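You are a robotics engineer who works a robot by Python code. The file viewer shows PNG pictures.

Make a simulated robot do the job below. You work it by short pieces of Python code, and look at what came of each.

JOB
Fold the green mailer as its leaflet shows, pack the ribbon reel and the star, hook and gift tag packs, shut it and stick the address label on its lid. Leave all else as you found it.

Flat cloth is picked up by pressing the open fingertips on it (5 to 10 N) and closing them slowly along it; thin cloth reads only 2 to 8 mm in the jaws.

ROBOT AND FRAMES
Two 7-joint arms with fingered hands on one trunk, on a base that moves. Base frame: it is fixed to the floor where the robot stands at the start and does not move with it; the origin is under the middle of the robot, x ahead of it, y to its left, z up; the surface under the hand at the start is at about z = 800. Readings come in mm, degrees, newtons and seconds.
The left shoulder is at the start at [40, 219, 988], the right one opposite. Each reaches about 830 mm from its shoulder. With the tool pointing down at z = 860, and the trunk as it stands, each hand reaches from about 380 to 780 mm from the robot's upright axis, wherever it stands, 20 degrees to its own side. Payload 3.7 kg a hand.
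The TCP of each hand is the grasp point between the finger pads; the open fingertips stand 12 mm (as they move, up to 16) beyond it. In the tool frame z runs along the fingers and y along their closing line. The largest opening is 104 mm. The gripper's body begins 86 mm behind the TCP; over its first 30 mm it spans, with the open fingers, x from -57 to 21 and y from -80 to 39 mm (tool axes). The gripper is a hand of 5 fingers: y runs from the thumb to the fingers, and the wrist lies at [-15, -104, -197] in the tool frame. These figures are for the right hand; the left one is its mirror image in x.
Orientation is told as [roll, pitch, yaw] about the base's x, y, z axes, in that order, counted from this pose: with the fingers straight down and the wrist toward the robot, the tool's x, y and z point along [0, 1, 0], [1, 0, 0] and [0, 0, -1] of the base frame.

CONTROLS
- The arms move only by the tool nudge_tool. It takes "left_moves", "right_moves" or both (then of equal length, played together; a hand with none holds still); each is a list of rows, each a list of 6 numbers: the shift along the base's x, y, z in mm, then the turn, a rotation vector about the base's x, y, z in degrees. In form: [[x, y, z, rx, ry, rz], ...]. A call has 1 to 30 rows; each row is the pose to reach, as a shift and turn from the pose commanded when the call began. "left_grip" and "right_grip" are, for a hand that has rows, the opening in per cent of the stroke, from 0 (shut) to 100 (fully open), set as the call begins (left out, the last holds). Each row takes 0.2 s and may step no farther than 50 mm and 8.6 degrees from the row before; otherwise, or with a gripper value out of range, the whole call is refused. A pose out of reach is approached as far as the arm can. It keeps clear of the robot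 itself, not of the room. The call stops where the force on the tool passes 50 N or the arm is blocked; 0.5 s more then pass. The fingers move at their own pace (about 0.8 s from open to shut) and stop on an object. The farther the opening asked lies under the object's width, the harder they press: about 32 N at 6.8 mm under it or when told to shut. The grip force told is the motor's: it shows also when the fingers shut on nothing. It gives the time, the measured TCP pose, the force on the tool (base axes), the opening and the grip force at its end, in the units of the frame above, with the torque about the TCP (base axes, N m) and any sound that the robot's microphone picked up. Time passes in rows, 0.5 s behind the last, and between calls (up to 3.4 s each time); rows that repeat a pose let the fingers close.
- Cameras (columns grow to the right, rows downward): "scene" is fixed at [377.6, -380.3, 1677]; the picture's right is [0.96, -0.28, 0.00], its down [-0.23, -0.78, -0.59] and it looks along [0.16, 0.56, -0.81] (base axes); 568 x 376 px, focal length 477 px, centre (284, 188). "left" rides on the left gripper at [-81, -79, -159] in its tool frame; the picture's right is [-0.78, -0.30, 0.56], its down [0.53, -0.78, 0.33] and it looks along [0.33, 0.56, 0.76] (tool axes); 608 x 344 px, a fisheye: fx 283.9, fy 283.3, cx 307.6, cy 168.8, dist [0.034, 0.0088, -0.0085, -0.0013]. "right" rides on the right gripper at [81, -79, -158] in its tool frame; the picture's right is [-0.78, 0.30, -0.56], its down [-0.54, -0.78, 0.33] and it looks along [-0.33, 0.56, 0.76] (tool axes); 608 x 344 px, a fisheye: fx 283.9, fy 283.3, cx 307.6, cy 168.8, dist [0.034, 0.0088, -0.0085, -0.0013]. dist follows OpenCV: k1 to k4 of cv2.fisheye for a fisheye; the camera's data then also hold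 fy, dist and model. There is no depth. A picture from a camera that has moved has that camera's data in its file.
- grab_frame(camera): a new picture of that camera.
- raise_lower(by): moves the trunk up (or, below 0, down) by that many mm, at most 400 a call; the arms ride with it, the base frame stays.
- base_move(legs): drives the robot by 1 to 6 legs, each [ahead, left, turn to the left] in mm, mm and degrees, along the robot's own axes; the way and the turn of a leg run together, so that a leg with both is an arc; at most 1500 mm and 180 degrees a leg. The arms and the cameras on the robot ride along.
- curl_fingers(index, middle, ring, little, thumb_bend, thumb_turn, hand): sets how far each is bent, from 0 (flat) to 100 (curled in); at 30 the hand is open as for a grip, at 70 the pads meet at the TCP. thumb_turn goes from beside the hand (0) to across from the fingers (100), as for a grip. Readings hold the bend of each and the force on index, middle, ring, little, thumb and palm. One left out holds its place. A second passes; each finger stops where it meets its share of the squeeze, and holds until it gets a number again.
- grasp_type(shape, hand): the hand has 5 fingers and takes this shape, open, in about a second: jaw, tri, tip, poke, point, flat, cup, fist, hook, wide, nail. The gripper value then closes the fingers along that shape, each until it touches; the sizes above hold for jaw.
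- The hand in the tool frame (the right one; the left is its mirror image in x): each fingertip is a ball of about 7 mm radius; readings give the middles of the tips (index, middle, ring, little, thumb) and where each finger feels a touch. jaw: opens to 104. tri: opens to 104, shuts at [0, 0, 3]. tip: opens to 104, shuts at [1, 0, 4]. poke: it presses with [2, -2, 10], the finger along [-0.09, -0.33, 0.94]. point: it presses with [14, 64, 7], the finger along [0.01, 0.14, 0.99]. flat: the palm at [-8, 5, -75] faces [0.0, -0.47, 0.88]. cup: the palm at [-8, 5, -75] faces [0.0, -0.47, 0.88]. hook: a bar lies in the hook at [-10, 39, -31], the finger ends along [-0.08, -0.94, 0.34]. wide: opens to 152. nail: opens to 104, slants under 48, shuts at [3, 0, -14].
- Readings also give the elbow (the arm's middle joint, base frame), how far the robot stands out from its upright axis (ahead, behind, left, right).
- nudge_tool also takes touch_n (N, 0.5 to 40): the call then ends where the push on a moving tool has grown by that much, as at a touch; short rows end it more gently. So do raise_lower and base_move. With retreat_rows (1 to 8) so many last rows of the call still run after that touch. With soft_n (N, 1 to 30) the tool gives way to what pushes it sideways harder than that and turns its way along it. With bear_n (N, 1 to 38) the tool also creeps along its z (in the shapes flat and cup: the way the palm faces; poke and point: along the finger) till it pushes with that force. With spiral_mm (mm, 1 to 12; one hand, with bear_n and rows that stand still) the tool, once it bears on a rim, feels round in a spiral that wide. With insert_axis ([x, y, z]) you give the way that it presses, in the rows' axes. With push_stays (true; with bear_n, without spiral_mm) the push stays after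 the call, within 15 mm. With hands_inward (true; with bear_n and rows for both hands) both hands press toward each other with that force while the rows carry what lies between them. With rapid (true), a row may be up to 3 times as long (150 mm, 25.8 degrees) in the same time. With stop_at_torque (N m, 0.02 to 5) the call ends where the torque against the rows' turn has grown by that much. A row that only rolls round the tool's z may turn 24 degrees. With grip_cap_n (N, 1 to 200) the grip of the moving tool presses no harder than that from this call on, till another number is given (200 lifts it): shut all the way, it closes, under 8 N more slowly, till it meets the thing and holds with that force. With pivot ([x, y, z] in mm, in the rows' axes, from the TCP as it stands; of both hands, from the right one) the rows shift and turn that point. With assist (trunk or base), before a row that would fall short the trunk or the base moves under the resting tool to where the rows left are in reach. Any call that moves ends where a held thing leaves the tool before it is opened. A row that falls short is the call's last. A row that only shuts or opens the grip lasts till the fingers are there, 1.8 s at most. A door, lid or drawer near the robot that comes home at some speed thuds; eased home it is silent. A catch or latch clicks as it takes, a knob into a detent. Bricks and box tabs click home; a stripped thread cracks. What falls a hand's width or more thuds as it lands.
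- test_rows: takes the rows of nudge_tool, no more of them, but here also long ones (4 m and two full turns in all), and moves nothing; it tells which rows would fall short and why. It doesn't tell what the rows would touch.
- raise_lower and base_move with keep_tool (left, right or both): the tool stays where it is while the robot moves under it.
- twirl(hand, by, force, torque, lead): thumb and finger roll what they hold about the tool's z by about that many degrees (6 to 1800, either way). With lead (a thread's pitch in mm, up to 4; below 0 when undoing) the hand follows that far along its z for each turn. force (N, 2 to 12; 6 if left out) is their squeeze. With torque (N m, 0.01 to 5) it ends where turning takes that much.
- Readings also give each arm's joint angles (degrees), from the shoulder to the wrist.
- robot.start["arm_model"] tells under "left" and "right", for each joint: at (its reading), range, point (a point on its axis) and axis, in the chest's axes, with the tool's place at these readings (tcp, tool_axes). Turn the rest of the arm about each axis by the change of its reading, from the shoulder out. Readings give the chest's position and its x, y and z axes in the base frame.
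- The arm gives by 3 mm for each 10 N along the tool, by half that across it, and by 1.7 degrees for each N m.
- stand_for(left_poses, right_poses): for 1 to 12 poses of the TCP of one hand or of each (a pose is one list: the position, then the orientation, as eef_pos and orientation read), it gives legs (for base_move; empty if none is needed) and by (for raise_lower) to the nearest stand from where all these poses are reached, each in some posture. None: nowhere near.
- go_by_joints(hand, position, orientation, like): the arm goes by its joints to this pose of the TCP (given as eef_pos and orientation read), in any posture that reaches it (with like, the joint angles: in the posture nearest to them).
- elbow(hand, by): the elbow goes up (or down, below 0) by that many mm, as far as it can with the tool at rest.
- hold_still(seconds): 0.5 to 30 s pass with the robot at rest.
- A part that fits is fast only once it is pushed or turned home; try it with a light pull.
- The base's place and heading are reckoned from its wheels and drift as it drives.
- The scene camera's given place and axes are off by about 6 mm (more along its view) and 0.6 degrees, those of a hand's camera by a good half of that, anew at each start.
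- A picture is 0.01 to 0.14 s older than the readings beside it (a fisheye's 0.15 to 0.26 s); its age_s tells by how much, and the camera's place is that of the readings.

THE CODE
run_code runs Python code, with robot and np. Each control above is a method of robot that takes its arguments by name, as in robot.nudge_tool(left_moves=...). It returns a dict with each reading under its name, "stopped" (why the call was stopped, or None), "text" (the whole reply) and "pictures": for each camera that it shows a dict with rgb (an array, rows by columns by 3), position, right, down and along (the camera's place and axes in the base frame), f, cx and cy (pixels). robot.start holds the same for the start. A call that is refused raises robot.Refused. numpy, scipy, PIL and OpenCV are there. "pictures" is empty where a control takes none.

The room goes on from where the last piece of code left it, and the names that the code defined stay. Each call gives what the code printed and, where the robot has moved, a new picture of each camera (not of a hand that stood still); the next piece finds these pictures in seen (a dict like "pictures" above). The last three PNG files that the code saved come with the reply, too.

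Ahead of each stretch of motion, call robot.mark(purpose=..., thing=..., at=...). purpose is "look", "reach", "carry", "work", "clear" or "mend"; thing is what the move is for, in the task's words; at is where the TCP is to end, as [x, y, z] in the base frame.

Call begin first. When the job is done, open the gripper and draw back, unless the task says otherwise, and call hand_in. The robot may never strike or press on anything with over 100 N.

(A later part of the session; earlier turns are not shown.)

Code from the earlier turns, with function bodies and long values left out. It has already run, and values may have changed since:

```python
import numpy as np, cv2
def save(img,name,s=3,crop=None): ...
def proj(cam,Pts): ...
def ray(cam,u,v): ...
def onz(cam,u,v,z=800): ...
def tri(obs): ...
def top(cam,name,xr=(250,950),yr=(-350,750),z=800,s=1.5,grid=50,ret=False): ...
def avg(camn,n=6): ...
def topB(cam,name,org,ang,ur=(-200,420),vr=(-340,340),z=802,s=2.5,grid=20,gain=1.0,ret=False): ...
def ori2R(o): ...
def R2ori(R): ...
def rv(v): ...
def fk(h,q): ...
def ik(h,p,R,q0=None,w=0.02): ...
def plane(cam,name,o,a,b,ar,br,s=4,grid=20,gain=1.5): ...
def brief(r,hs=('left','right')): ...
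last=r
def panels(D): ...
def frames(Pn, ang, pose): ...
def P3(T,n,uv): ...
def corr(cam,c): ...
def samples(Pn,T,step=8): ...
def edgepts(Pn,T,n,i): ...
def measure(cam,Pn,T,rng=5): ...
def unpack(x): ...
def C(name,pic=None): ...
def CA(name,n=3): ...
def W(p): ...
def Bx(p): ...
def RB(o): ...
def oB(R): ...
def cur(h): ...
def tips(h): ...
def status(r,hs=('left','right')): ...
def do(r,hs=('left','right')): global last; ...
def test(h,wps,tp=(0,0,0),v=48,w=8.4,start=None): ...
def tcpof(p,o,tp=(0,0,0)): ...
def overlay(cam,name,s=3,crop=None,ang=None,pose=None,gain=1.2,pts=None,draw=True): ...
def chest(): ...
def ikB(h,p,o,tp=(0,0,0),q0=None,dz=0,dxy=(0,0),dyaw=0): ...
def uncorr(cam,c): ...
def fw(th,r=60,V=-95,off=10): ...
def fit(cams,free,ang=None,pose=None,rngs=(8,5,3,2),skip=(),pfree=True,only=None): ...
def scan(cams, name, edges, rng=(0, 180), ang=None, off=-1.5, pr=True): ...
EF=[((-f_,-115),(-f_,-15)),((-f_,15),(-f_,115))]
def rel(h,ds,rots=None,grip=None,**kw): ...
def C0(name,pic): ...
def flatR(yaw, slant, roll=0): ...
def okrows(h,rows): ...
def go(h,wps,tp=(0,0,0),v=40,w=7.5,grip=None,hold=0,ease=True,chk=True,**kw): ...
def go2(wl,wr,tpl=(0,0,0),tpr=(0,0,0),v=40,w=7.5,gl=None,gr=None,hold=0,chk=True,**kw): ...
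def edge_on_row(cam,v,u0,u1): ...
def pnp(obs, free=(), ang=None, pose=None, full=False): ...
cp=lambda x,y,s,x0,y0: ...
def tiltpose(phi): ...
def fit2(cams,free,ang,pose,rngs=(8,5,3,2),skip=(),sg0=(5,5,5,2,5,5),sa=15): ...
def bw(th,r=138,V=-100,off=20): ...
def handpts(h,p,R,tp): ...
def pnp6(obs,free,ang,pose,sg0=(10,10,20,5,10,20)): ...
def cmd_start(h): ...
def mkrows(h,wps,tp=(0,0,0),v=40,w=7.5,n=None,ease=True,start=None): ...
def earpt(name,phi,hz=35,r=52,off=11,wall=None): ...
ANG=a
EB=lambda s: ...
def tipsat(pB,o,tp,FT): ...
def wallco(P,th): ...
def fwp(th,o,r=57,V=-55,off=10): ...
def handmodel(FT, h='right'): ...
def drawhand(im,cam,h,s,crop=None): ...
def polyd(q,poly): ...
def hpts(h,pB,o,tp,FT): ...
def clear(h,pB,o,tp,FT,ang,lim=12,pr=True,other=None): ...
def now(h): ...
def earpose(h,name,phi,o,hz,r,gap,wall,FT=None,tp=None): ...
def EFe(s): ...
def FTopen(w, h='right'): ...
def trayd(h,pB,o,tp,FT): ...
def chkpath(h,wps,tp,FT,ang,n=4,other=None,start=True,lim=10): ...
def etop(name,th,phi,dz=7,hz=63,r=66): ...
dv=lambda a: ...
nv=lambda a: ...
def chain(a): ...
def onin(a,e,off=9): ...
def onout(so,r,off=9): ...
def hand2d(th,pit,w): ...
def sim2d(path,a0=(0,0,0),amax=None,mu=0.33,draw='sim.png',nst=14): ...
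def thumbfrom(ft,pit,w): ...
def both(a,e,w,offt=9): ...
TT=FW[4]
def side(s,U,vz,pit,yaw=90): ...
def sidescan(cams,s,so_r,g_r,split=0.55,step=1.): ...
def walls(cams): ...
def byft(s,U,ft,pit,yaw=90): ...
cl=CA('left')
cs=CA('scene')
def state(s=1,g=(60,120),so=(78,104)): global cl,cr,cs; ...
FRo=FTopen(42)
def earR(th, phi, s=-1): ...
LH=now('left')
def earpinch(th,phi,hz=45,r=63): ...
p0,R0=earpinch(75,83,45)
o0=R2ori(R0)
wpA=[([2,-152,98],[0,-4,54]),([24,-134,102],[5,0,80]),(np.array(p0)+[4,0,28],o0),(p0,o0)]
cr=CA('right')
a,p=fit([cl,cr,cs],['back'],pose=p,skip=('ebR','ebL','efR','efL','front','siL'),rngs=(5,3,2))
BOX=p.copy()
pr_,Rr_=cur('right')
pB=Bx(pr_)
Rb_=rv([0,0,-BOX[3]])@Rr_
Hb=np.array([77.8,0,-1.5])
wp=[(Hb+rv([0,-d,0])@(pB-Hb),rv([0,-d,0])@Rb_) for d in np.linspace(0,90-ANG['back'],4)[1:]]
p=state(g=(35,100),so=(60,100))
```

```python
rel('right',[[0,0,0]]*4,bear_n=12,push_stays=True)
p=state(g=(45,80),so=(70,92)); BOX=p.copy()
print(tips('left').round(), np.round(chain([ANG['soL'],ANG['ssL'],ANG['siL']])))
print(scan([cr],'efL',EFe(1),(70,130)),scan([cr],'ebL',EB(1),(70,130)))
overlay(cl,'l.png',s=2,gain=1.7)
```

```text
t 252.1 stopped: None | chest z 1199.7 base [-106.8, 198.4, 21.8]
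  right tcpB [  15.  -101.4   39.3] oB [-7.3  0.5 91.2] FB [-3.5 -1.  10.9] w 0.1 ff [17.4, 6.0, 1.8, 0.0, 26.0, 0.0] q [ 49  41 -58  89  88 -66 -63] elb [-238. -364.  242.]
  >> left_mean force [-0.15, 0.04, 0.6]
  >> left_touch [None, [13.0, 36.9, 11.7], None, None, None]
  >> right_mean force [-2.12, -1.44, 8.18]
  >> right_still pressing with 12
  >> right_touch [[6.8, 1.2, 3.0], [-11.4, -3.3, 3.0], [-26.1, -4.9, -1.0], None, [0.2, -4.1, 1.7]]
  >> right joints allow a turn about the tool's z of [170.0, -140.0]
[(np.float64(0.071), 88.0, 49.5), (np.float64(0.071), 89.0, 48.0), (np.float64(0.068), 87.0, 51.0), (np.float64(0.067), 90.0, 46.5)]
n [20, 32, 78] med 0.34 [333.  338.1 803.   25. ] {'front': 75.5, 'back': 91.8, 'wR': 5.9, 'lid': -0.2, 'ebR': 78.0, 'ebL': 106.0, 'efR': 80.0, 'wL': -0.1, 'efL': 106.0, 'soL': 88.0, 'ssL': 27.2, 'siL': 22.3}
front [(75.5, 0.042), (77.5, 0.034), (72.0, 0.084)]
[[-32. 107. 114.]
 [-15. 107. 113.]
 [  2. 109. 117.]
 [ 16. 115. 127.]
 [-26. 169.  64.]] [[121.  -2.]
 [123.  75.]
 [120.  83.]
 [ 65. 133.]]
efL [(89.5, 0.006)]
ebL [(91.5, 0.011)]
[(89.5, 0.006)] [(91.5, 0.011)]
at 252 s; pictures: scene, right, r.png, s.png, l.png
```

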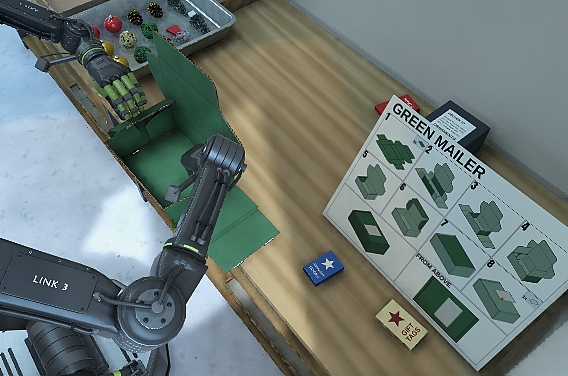

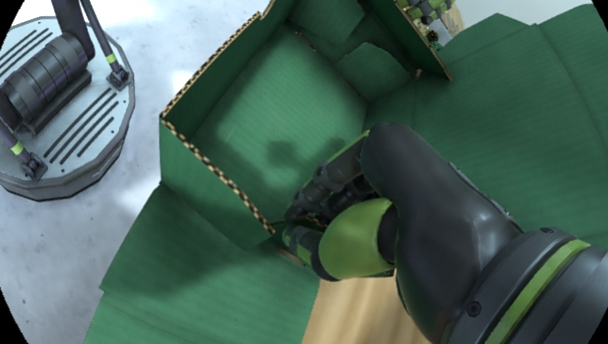

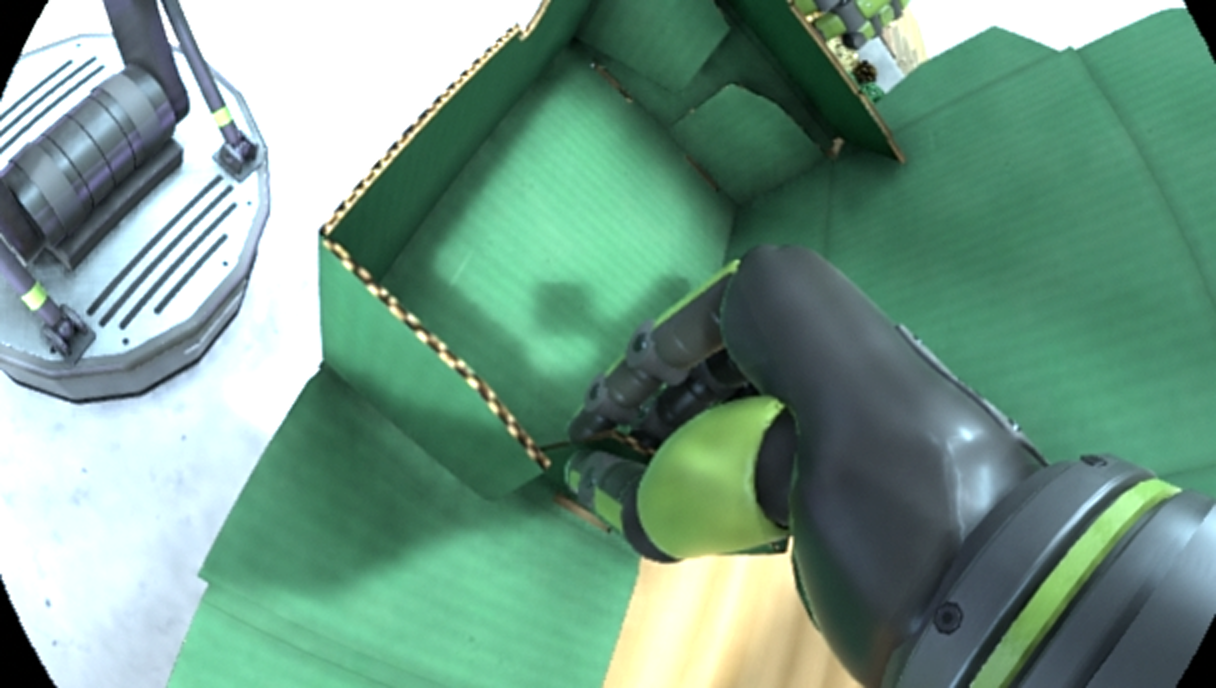

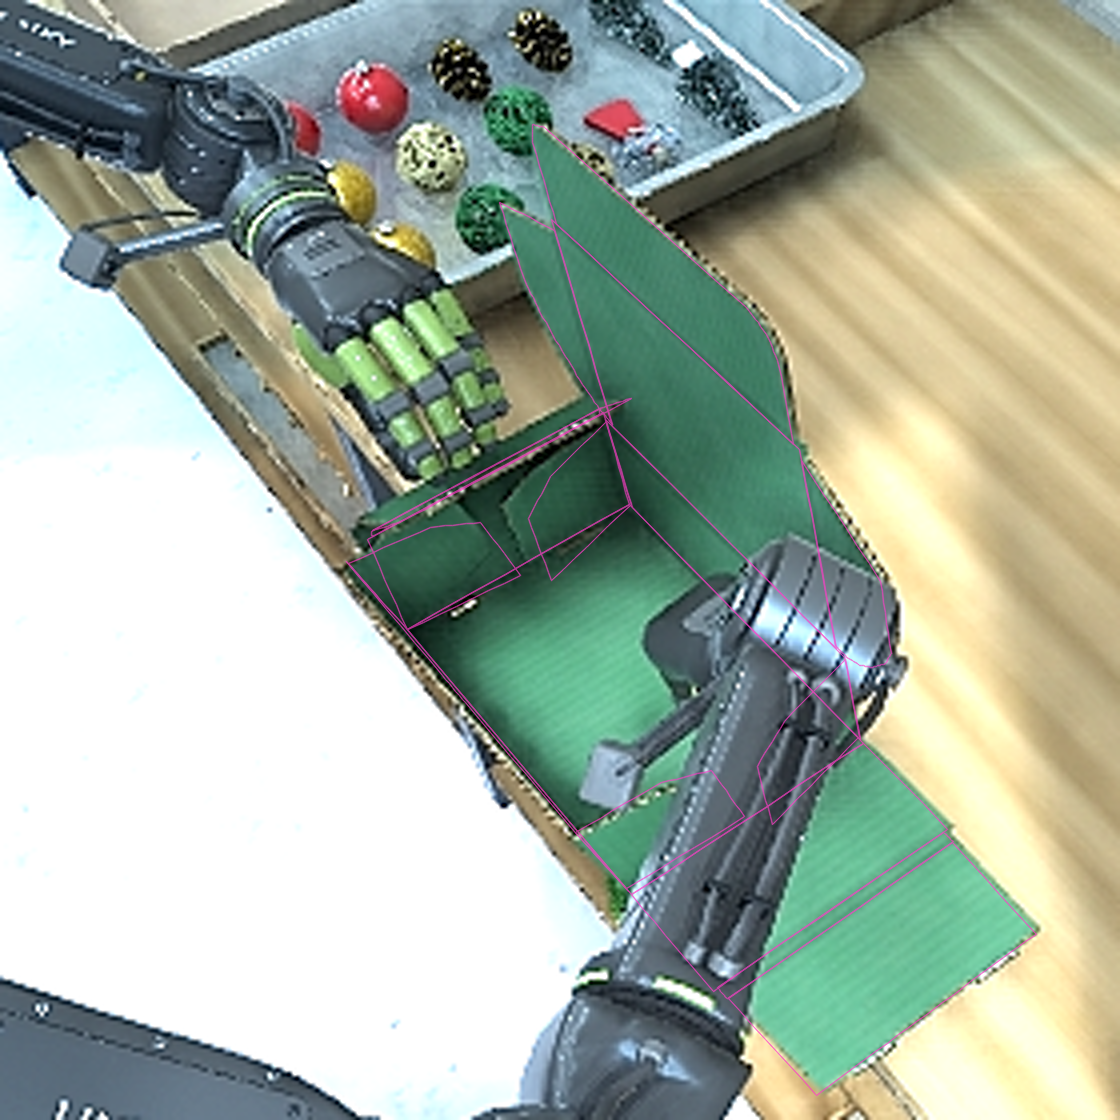

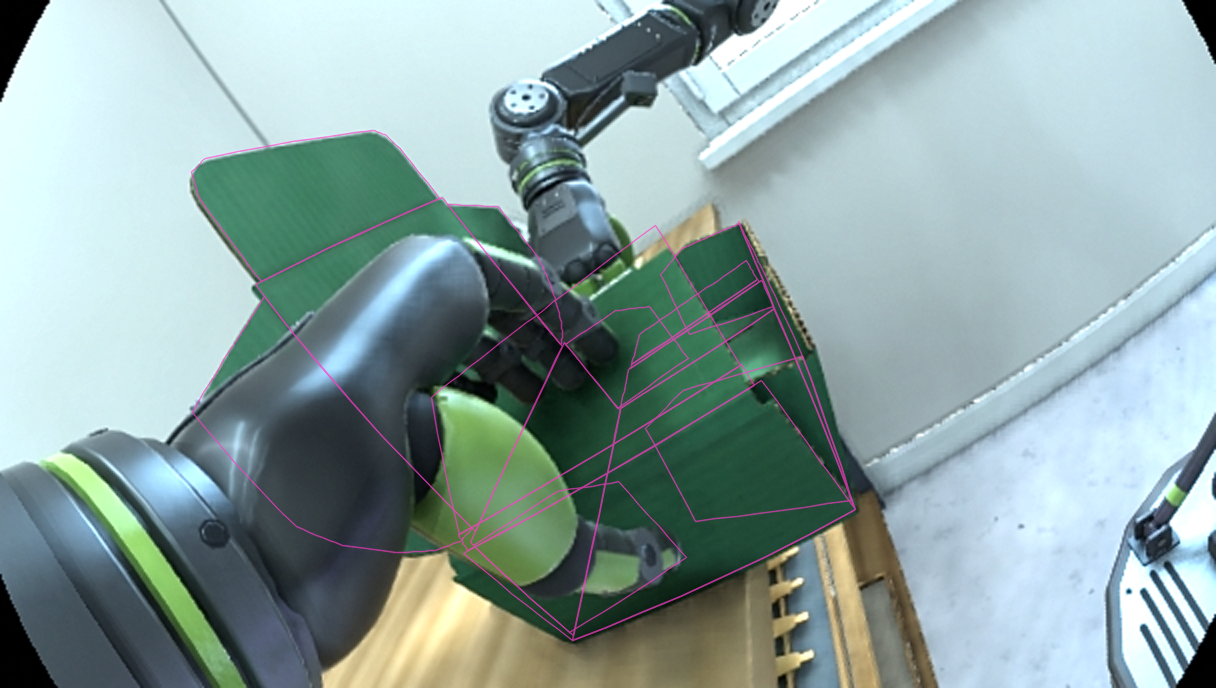

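```python
ANG.update(soL=83,ssL=27,siL=32,efL=92,ebL=90,ebR=100,front=75.5)
FW=FTopen(63,'left'); TT=FW[4]; RH=now('right')
def reqabs(pB,o,so=89,ssf=0.5):
    for g in np.arange(30,185,1.):
        A={'soL':so,'ssL':g*ssf,'siL':g*(1-ssf)}; P,r,nm=hpts('left',pB,o,TT,FW); H=chain([so,g*ssf,g*(1-ssf)]); n=nv(so+g); d=dv(so+g)
        e=(P[:,1:]-H[2])@d; off=(P[:,1:]-H[2])@n-r-1.5; m=(abs(P[:,0])<73)&(e>5)&(e<76)&np.array([x[0] in 'IMRL' for x in nm])
        if m.any() and off[m].min()>=0: i=np.where(m)[0][np.argmin(off[m])]; return so+g,nm[i],round(e[i]),round(P[i,0])
wpA=[([-70,158,62],[0,-43,-76]),([-104,140,60],[0,-46,-62]),([-110,114,58],[0,-50,-52]),([-97,108,57],[0,-50,-51])]
wpB=[([-87.5,108,57],[0,-49,-50])]
wpC=[([-87.5,108,57],[0,-35,-50]),([-87.5,108,56],[0,-24,-50]),([-87.5,108,55],[0,-14,-50])]
for w_ in wpA+wpB+wpC:
    c=clear('left',*w_,TT,FW,{'front':75.5 if w_ in wpA else 90},other=RH,lim=10,pr=False); print(w_,reqabs(*w_),{k:v for k,v in c.items() if k[:2] not in('si','ss')})
test('left',wpA+wpB+wpC,TT)
```

```text
([-70, 158, 62], [0, -43, -76]) (np.float64(135.0), 'I3', 35, -62) {}
([-104, 140, 60], [0, -46, -62]) (np.float64(138.0), 'M3', 38, -68) {}
([-110, 114, 58], [0, -50, -52]) (np.float64(148.0), 'M3', 50, -70) {'front': (6, 'T3', 'out', [-142, 114]), 'efL': (10, 'T3', 'in', [-142, 101])}
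([-97, 108, 57], [0, -50, -51]) (np.float64(156.0), 'I3', 62, -69) {'front': (-6, 'T3', 'out', [-138, 108]), 'efL': (1, 'T3', 'in', [-143, 111])}
([-87.5, 108, 57], [0, -49, -50]) (np.float64(157.0), 'I3', 62, -59) {'front': (-1, 'T3', 'out', [-135, 108]), 'efL': (6, 'T3', 'in', [-135, 108])}
([-87.5, 108, 57], [0, -35, -50]) (np.float64(171.0), 'I3', 64, -50) {'front': (-1, 'T3', 'out', [-135, 108]), 'efL': (6, 'T3', 'in', [-135, 108])}
([-87.5, 108, 56], [0, -24, -50]) (np.float64(184.0), 'M3', 56, -33) {'front': (-1, 'T3', 'out', [-134, 108]), 'efL': (6, 'T3', 'in', [-134, 108])}
([-87.5, 108, 55], [0, -14, -50]) (np.float64(197.0), 'M3', 58, -30) {'front': (-1, 'T3', 'out', [-133, 108]), 'efL': (6, 'T3', 'in', [-133, 108])}
every row is in reach
left fingertips at the last pose, as now bent (base frame): [[274.0, 361.0, 879.0], [281.0, 377.0, 878.0], [288.0, 393.0, 883.0], [293.0, 406.0, 895.0], [207.0, 399.0, 861.0]]
at 252 s; pictures: scene
```

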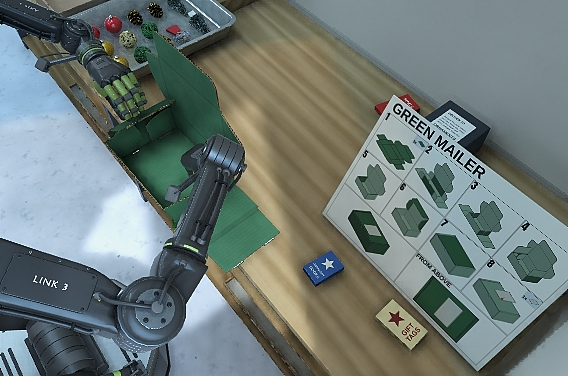

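```python
def RR(pit,yaw,roll): return R2ori(ori2R([0,pit,yaw])@rv([0,roll,0])).tolist()
wpA=[([-65,156,63],RR(-43,-76,-10)),([-100,140,61],RR(-46,-62,-20)),([-107,114,58],RR(-49,-52,-27)),([-97,108,58],RR(-50,-51,-27))]
wpB=[([-88,108,58],RR(-49,-50,-25))]
wpC=[([-88,108,57],RR(-35,-50,-12)),([-88,108,56],RR(-24,-50,-3)),([-88,108,55],RR(-15,-50,0))]
def reqabs(pB,o,so=89,ssf=0.5,full=False):
    P,r,nm=hpts('left',pB,o,TT,FW); out={}
    for f in 'IMRL':
        m0=np.array([x[0]==f and x[1] in '23' for x in nm])
        for g in np.arange(30,185,1.):
            H=chain([so,g*ssf,g*(1-ssf)]); e=(P[:,1:]-H[2])@dv(so+g); off=(P[:,1:]-H[2])@nv(so+g)-r-1.5; m=m0&(e>0)
            if not m.any() or off[m].min()>=0:
                if m.any(): i=np.where(m)[0][np.argmin(off[m])]; out[f]=(int(so+g),round(e[i]),round(P[i,0]))
                break
    return out
for w_ in wpA+wpB+wpC:
    c=clear('left',*w_,TT,FW,{'front':75.5 if w_ in wpA else 90},other=RH,lim=10,pr=False); print(w_[0],np.round(w_[1]),reqabs(*w_),{k:v[:2] for k,v in c.items() if k[:2] not in('si','ss')})
test('left',wpA+wpB+wpC,TT)
```

```text
[-65, 156, 63] [-10. -43. -76.] {'I': (135, 37, -57), 'M': (135, 34, -40), 'R': (129, 34, -24), 'L': (119, 36, -9)} {}
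[-100, 140, 61] [-20. -46. -62.] {'I': (141, 44, -80), 'M': (142, 39, -64), 'R': (137, 34, -48), 'L': (119, 33, -34)} {}
[-107, 114, 58] [-27. -49. -52.] {'I': (152, 58, -81), 'M': (154, 51, -65), 'R': (152, 44, -50), 'L': (134, 36, -37)} {'front': (3, 'T3'), 'efL': (6, 'T3')}
[-97, 108, 58] [-27. -50. -51.] {'I': (153, 62, -71), 'M': (156, 55, -55), 'R': (154, 48, -40), 'L': (137, 39, -28)} {'front': (-6, 'T3'), 'efL': (-3, 'T3')}
[-88, 108, 58] [-25. -49. -50.] {'I': (154, 62, -60), 'M': (156, 55, -45), 'R': (153, 47, -30), 'L': (135, 38, -19)} {'front': (0, 'T3'), 'efL': (5, 'T3'), 'soL': (6, 'T2')}
[-88, 108, 57] [-12. -35. -50.] {'I': (170, 64, -52), 'M': (172, 54, -37), 'R': (168, 45, -24), 'L': (147, 36, -15)} {'front': (0, 'T3'), 'efL': (6, 'T3'), 'soL': (9, 'T2')}
[-88, 108, 56] [ -3. -24. -50.] {'I': (183, 66, -47), 'M': (185, 56, -33), 'R': (181, 45, -21), 'L': (160, 36, -13)} {'front': (0, 'T3'), 'efL': (6, 'T3')}
[-88, 108, 55] [  0. -15. -50.] {'I': (193, 69, -44), 'M': (196, 58, -31), 'R': (194, 47, -18), 'L': (175, 36, -10)} {'front': (0, 'T3'), 'efL': (7, 'T3')}
every row is in reach
left fingertips at the last pose, as now bent (base frame): [[274.0, 361.0, 880.0], [280.0, 377.0, 880.0], [287.0, 393.0, 884.0], [292.0, 406.0, 896.0], [207.0, 399.0, 861.0]]
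at 252 s; pictures: scene
```

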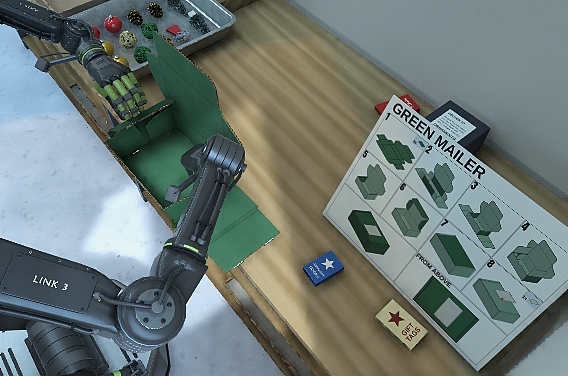

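```python
robot.mark(purpose='reach',thing='front wall of the green mailer (to hold it upright)',at=tcpof(*wpA[2],TT))
go('left',wpA[:3],TT,v=15,w=6)
robot.mark(purpose='work',thing='front wall of the green mailer (hold it upright)',at=tcpof(*wpB[0],TT))
go('left',wpA[3:]+wpB,TT,v=5,w=4,touch_n=6)
ANG['front']=88; p=state(g=(50,90),so=(78,100))
```

```text
t 255.1 stopped: None | chest z 1201.5 base [-106.8, 198.4, 21.8]
  left tcpB [-91.1 100.   91.3] oB [-27.  -49.1 -51.8] FB [-0.6  0.7  0.8] w 64.4 ff [0.0, 1.3, 0.0, 0.0, 0.1, 0.0] q [ 39  59 -83 109  22  28  43] elb [-276.  532.  257.]
  >> left_touch [None, [15.4, 36.1, 10.8], None, None, None]
  >> right_still pressing with 12
  >> right_touch [[7.1, -1.0, 3.5], [-10.1, -3.5, 3.1], [-25.7, -4.8, -1.5], None, [-0.4, -4.0, 2.3]]
  >> left joints allow a turn about the tool's z of [250.0, -130.0]
t 256.8 stopped: None | chest z 1201.5 base [-106.8, 198.4, 21.8]
  left tcpB [-72.5  90.4  90.4] oB [-24.6 -48.9 -50.4] FB [-1.2 -0.1  1. ] w 58.1 ff [0.0, 0.8, 0.6, 0.0, 1.0, 0.0] q [ 37  57 -79 108  24  24  40] elb [-271.  525.  249.]
  >> left_touch [None, [15.9, 37.2, 12.3], [31.7, 34.2, 7.7], None, [4.6, -31.9, 3.9]]
  >> right_still pressing with 12
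  >> right_touch [[7.1, 0.1, 2.4], [-10.6, -1.4, 3.3], [-26.7, -5.6, -0.1], None, [-0.2, -4.0, 2.0]]
  >> left joints allow a turn about the tool's z of [250.0, -130.0]
[(np.float64(0.106), 78.0, 80.0), (np.float64(0.1), 79.0, 78.5), (np.float64(0.085), 78.0, 81.5), (np.float64(0.082), 80.0, 77.0)]
n [32, 26, 72] med 0.31 [332.2 337.3 803.   25.2] {'front': 88.0, 'back': 91.3, 'wR': 5.9, 'lid': -0.2, 'ebR': 100.0, 'ebL': 90.0, 'efR': 80.0, 'wL': -0.1, 'efL': 92.0, 'soL': 78.0, 'ssL': 44.0, 'siL': 36.0}
front [(87.0, 0.154), (88.5, 0.063), (88.5, 0.148)]
at 257 s; pictures: scene, left, l.png, r.png, s.png
```

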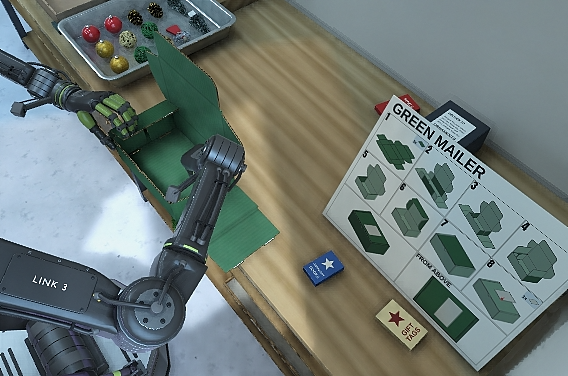

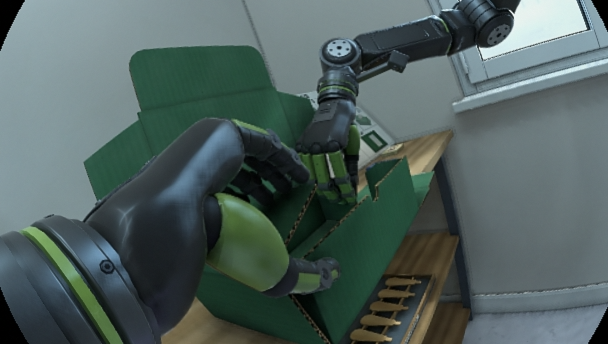

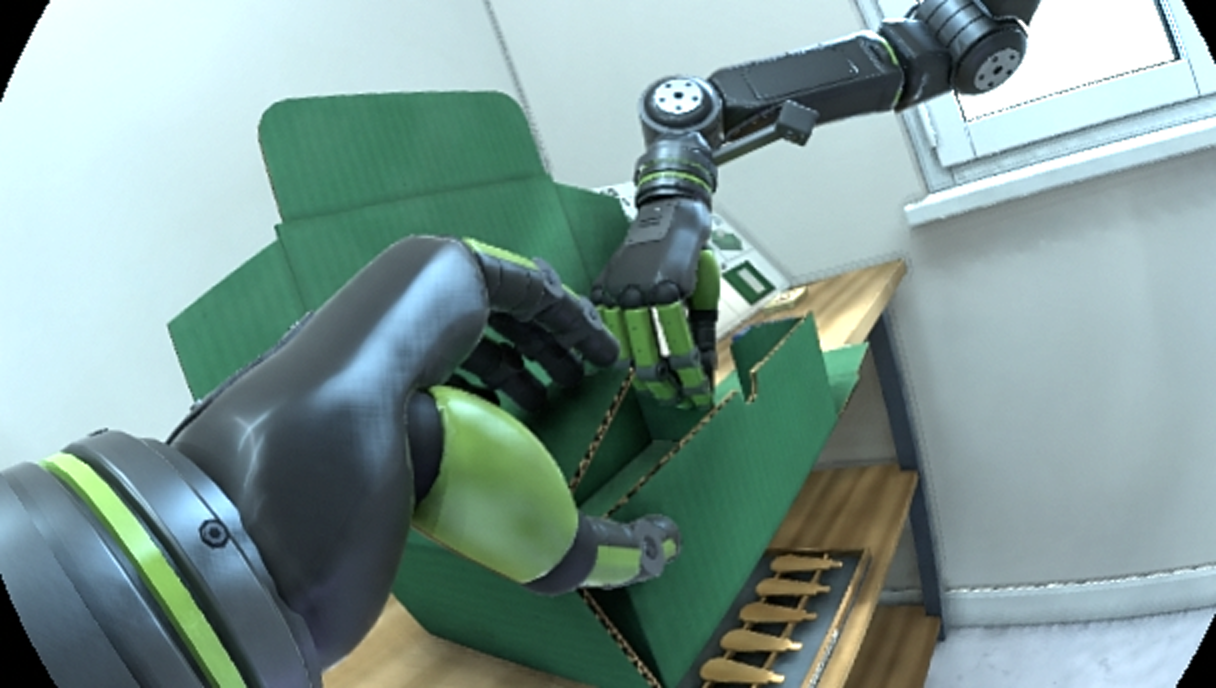

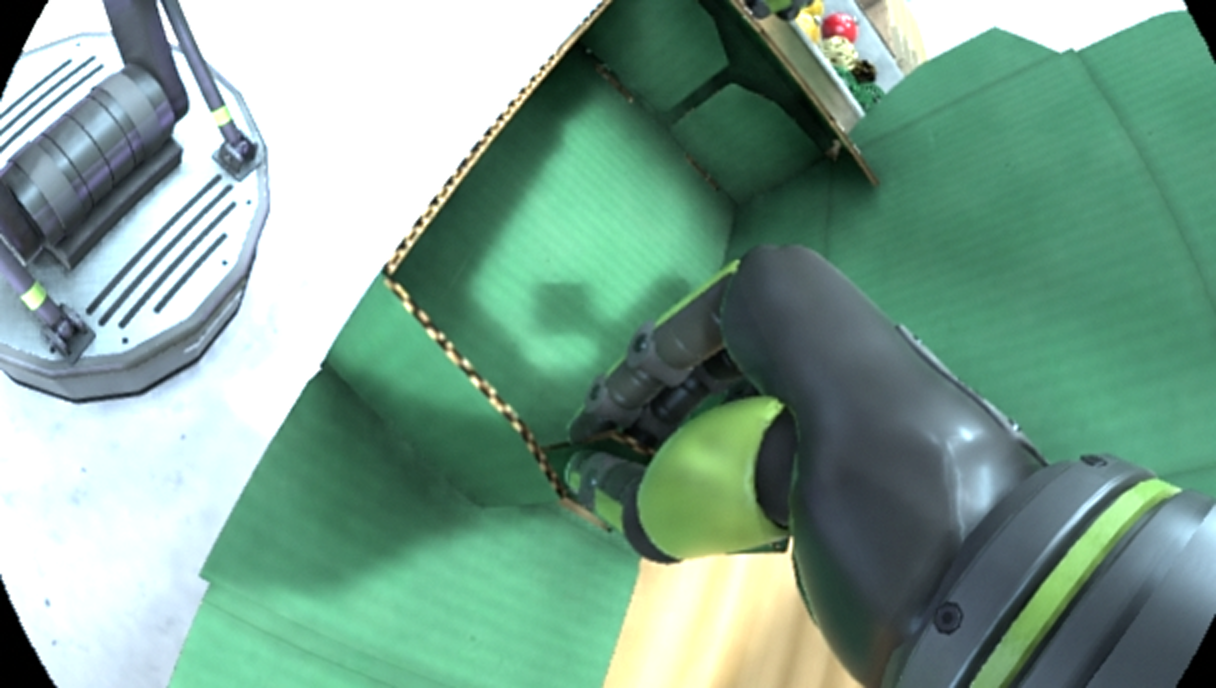

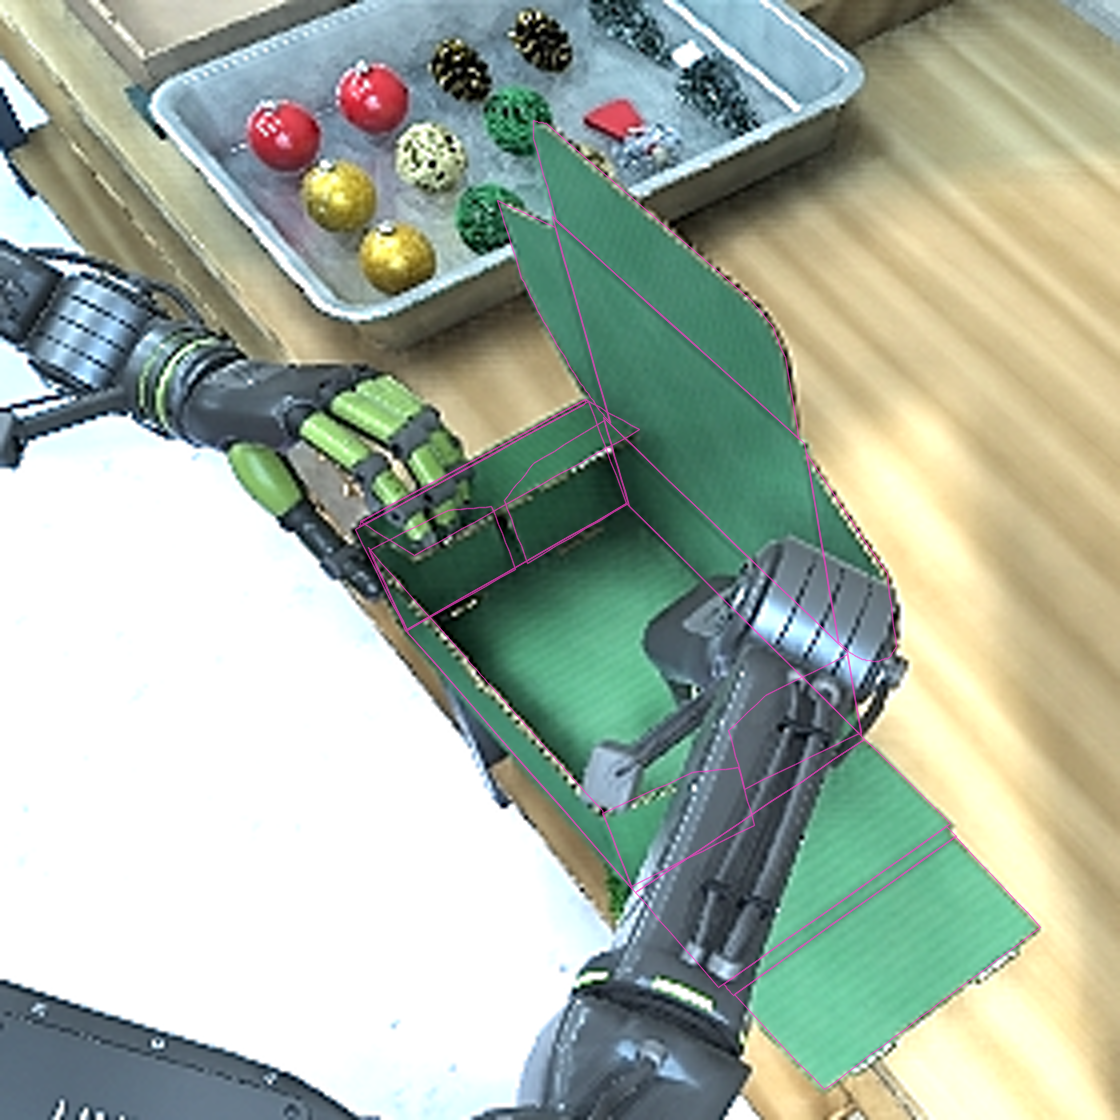

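```python
wpC=[([-87.5,110,57],RR(-35,-50,-12)),([-87.5,111,56],RR(-24,-50,-3)),([-87.5,112,54],RR(-14,-50,0))]
robot.mark(purpose='work',thing='left inner wall of the green mailer (roll it in)',at=tcpof(*wpC[-1],TT))
go('left',wpC,TT,v=6,w=4,touch_n=8)
p=state(g=(85,140),so=(70,100)); print(tips('left').round(), np.round(chain([ANG['soL'],ANG['ssL'],ANG['siL']])))
```

```text
t 259.8 stopped: None | chest z 1200.5 base [-106.8, 198.4, 21.8]
  left tcpB [-64.1  84.4  70.8] oB [ -0.4 -14.2 -49.9] FB [-0.2 -0.2  2.4] w 58.0 ff [0.0, 2.2, 0.0, 0.1, 0.4, 0.0] q [ 39  47 -68 127  28 -50  33] elb [-246.  487.  225.]
  >> left_touch [None, [15.1, 34.2, 11.2], None, None, [4.9, -30.6, 5.3]]
  >> right_still pressing with 12
  >> right_touch [[7.5, 0.4, 3.1], [-9.9, -3.1, 2.2], [-26.9, -5.1, -1.3], None, [0.4, -4.2, 2.7]]
  >> left joints allow a turn about the tool's z of [270.0, -100.0]
[(np.float64(0.043), 80.0, 109.0), (np.float64(0.042), 78.0, 110.5), (np.float64(0.042), 79.0, 110.5), (np.float64(0.041), 78.0, 112.0)]
n [41, 28, 68] med 0.27 [332.7 337.8 803.   25.1] {'front': 88.5, 'back': 91.3, 'wR': 5.9, 'lid': -0.2, 'ebR': 100.0, 'ebL': 90.0, 'efR': 80.0, 'wL': -0.1, 'efL': 92.0, 'soL': 80.0, 'ssL': 60.0, 'siL': 49.0}
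front [(91.0, 0.242), (91.0, 0.185), (90.5, 0.147)]
[[-46.  54.  76.]
 [-33.  65.  77.]
 [-20.  74.  80.]
 [-14.  89.  90.]
 [-86. 110.  59.]] [[121.  -2.]
 [134.  74.]
 [128.  80.]
 [ 55.  68.]]
at 260 s; pictures: scene, left, l.png, r.png, s.png
```

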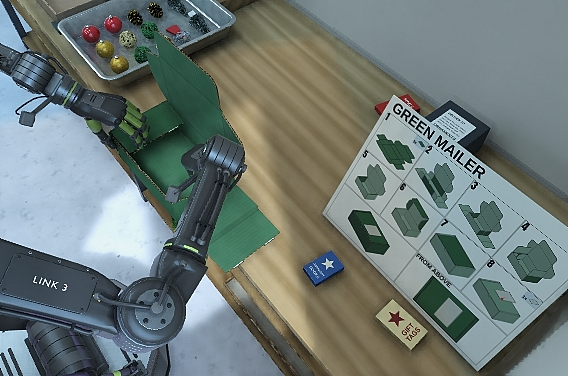

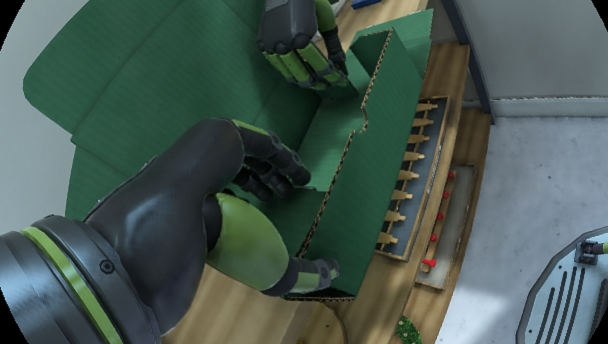

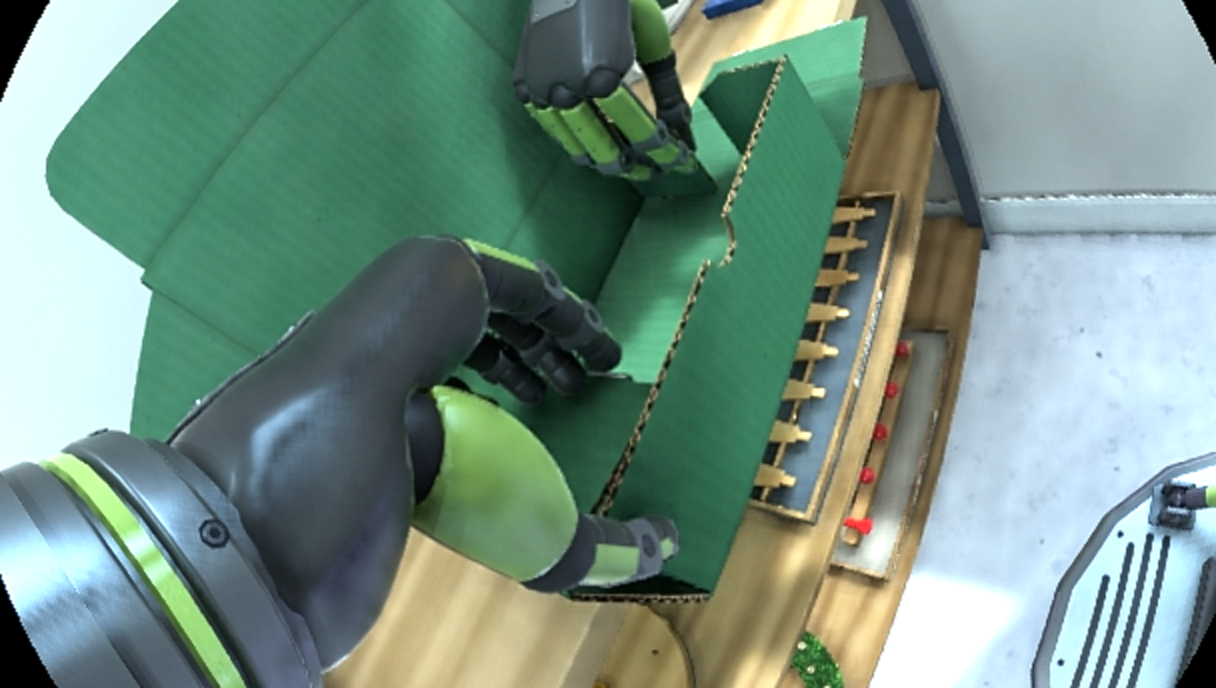

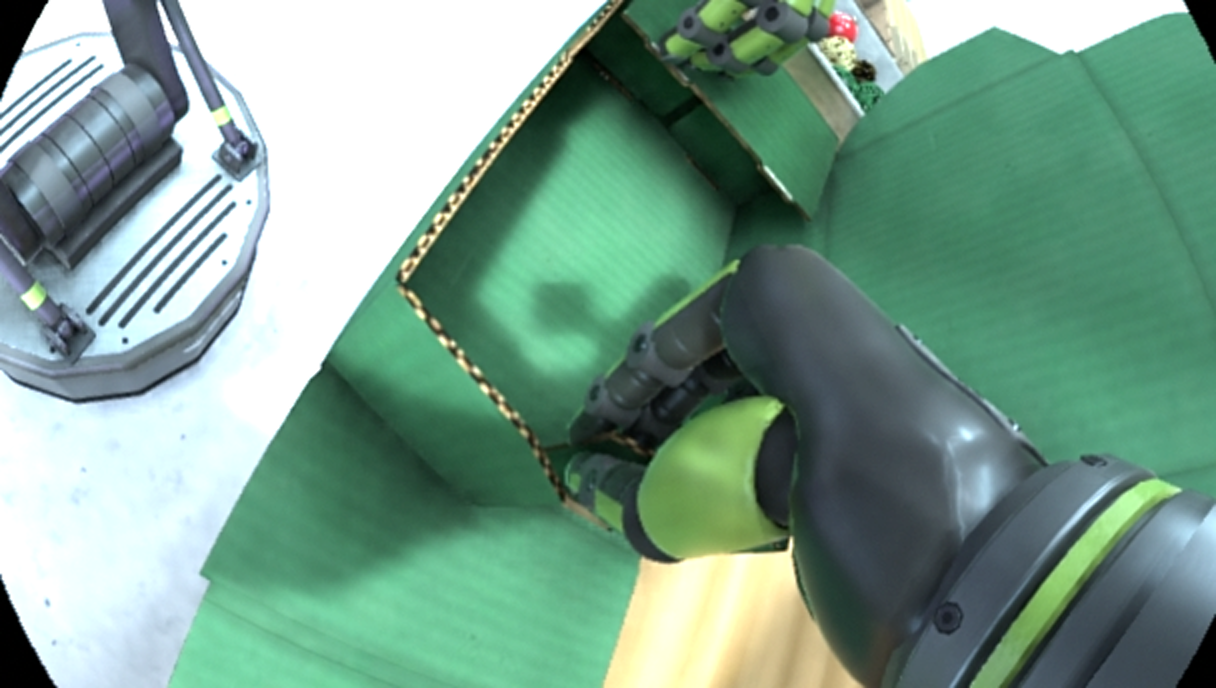

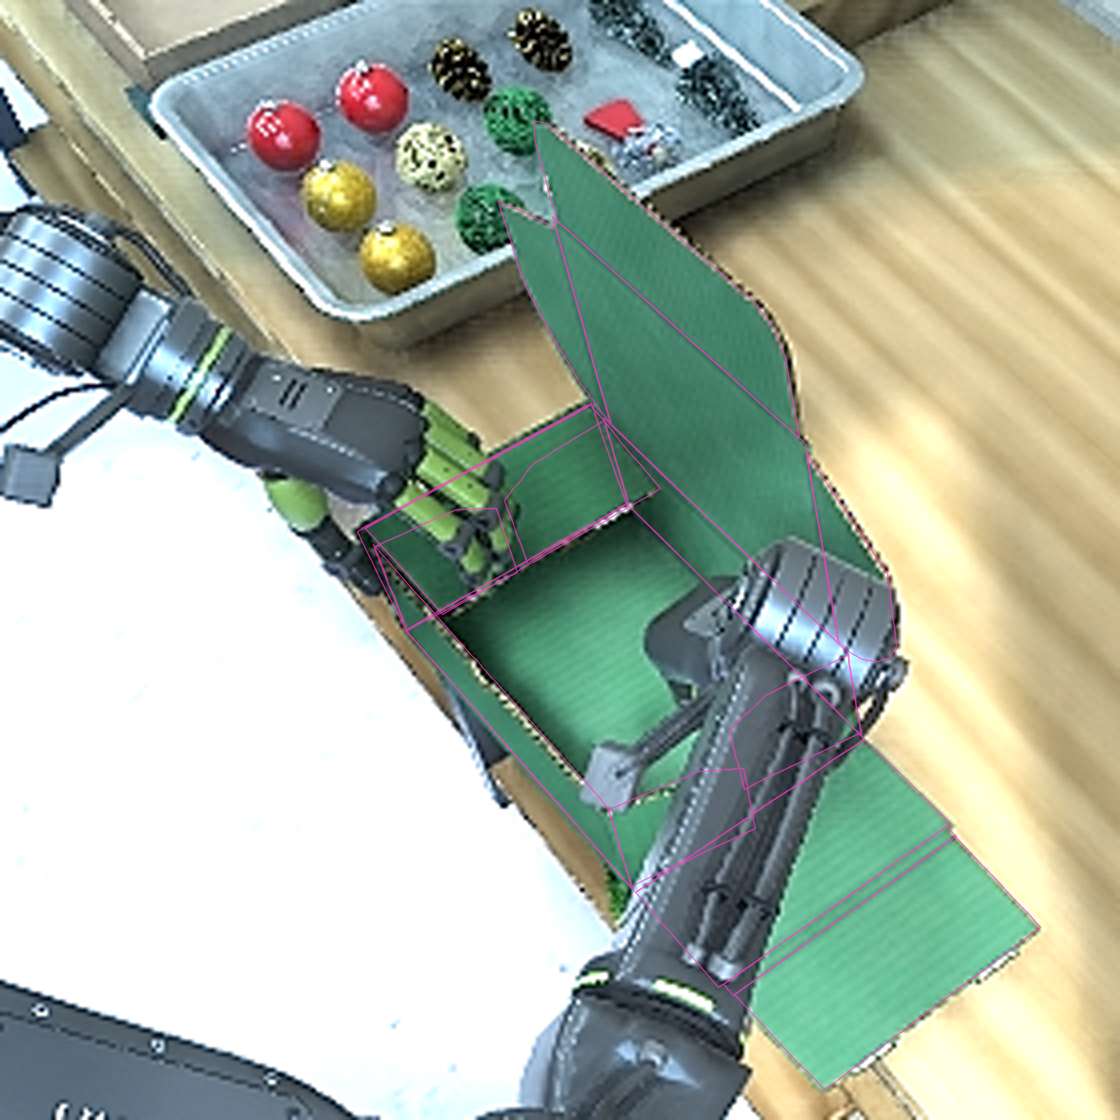

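```python
MF=FW[1]
wp=[([-33,65,76.5],[0,0,-50]),([-32,65,76],[0,13,-53]),([-20,67,76],[0,14,-72]),([-5,69,76],[0,12,-90]),([-4,69,76],[0,-3,-90]),([-4,67,75],[0,-16,-90])]
ANG.update(front=88)
chkpath('left',wp,MF,FW,{},other=RH,lim=8)
for w_ in wp: print(tipsat(*w_,MF,FW)[4].round())
robot.mark(purpose='work',thing='left side wall of the green mailer (thumb to its outside)',at=tcpof(*wp[-1],MF))
go('left',wp,MF,v=10,w=6.5)
p=state(g=(90,140),so=(65,100)); print(tips('left').round(), np.round(chain([ANG['soL'],ANG['ssL'],ANG['siL']])))
```

```text
[-33  65  76] [  0   0 -50] {'front': (-1, 'T3', 'out', [-139, 114]), 'efL': (2, 'T3', 'in', [-139, 109]), 'siL': (-7, 'M3', 'out', [-31, 272])}
[-32  65  76] [  0  13 -53] {'front': (2, 'T3', 'out', [-161, 118]), 'efL': (5, 'T3', 'in', [-161, 108]), 'siL': (-5, 'M3', 'out', [-33, 269])}
[-20  67  76] [  0  14 -72] {'ssL': (5, 'T3', 'out', [-71, 215]), 'siL': (-5, 'M3', 'out', [-29, 268])}
[-5 69 76] [  0  12 -90] {'ssL': (8, 'T3', 'out', [-45, 207]), 'siL': (-6, 'M3', 'out', [-16, 266])}
[-4 69 76] [  0  -3 -90] {'ssL': (3, 'T3', 'out', [-15, 190]), 'siL': (-6, 'M3', 'out', [-5, 265]), 'soL': (2, 'T3', 'out', [-15, 198])}
[-4 67 75] [  0 -16 -90] {'soL': (1, 'T3', 'out', [-15, 179]), 'ssL': (5, 'T3', 'out', [-15, 187]), 'siL': (-6, 'M3', 'out', [-4, 265])}
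[-92. 118.  78.]
[-86. 119.  95.]
[-54. 135.  97.]
[-16. 145.  94.]
[-15. 147.  74.]
[-15. 142.  55.]
t 261.3 stopped: stopped in row 6 (left hand): the held thing left the tool; the commanded pose is now the measured one | chest z 1199.0 base [-106.8, 198.4, 21.8]
  left tcpB [-63.9  87.4  90. ] oB [ -0.    7.2 -51.7] FB [-0.3 -0.5  1.1] w 64.4 ff [0.0, 1.1, 0.1, 0.0, 0.0, 0.0] q [ 55  36 -70 120  51 -75  28] elb [-173.  438.  252.]
  >> left_touch [None, [15.2, 37.7, 12.3], None, None, None]
  >> right_still pressing with 12
  >> right_touch [[7.8, 0.5, 3.6], [-10.2, -3.4, 2.9], [-26.9, -5.2, -1.0], None, [0.3, -3.8, 2.5]]
  >> left joints allow a turn about the tool's z of [200.0, -130.0]
  >> stopped in row 6 (left hand) the held thing left the tool; the commanded pose is now the measured one
[(np.float64(0.05), 80.0, 105.0), (np.float64(0.049), 81.0, 103.5), (np.float64(0.048), 78.0, 108.0), (np.float64(0.048), 79.0, 106.5)]
n [9, 31, 70] med 0.22 [333.1 338.2 803.   25. ] {'front': 88.0, 'back': 91.6, 'wR': 5.9, 'lid': -0.2, 'ebR': 100.0, 'ebL': 90.0, 'efR': 80.0, 'wL': -0.1, 'efL': 92.0, 'soL': 80.0, 'ssL': 57.8, 'siL': 47.2}
front [(83.5, 0.255), (84.0, 0.051), (73.0, 0.078)]
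[[-46.  55.  82.]
 [-31.  65.  81.]
 [-18.  75.  86.]
 [ -3.  82.  96.]
 [-88. 118.  91.]] [[121.  -2.]
 [134.  74.]
 [128.  80.]
 [ 54.  73.]]
at 261 s; pictures: scene, left, l.png, r.png, s.png
```

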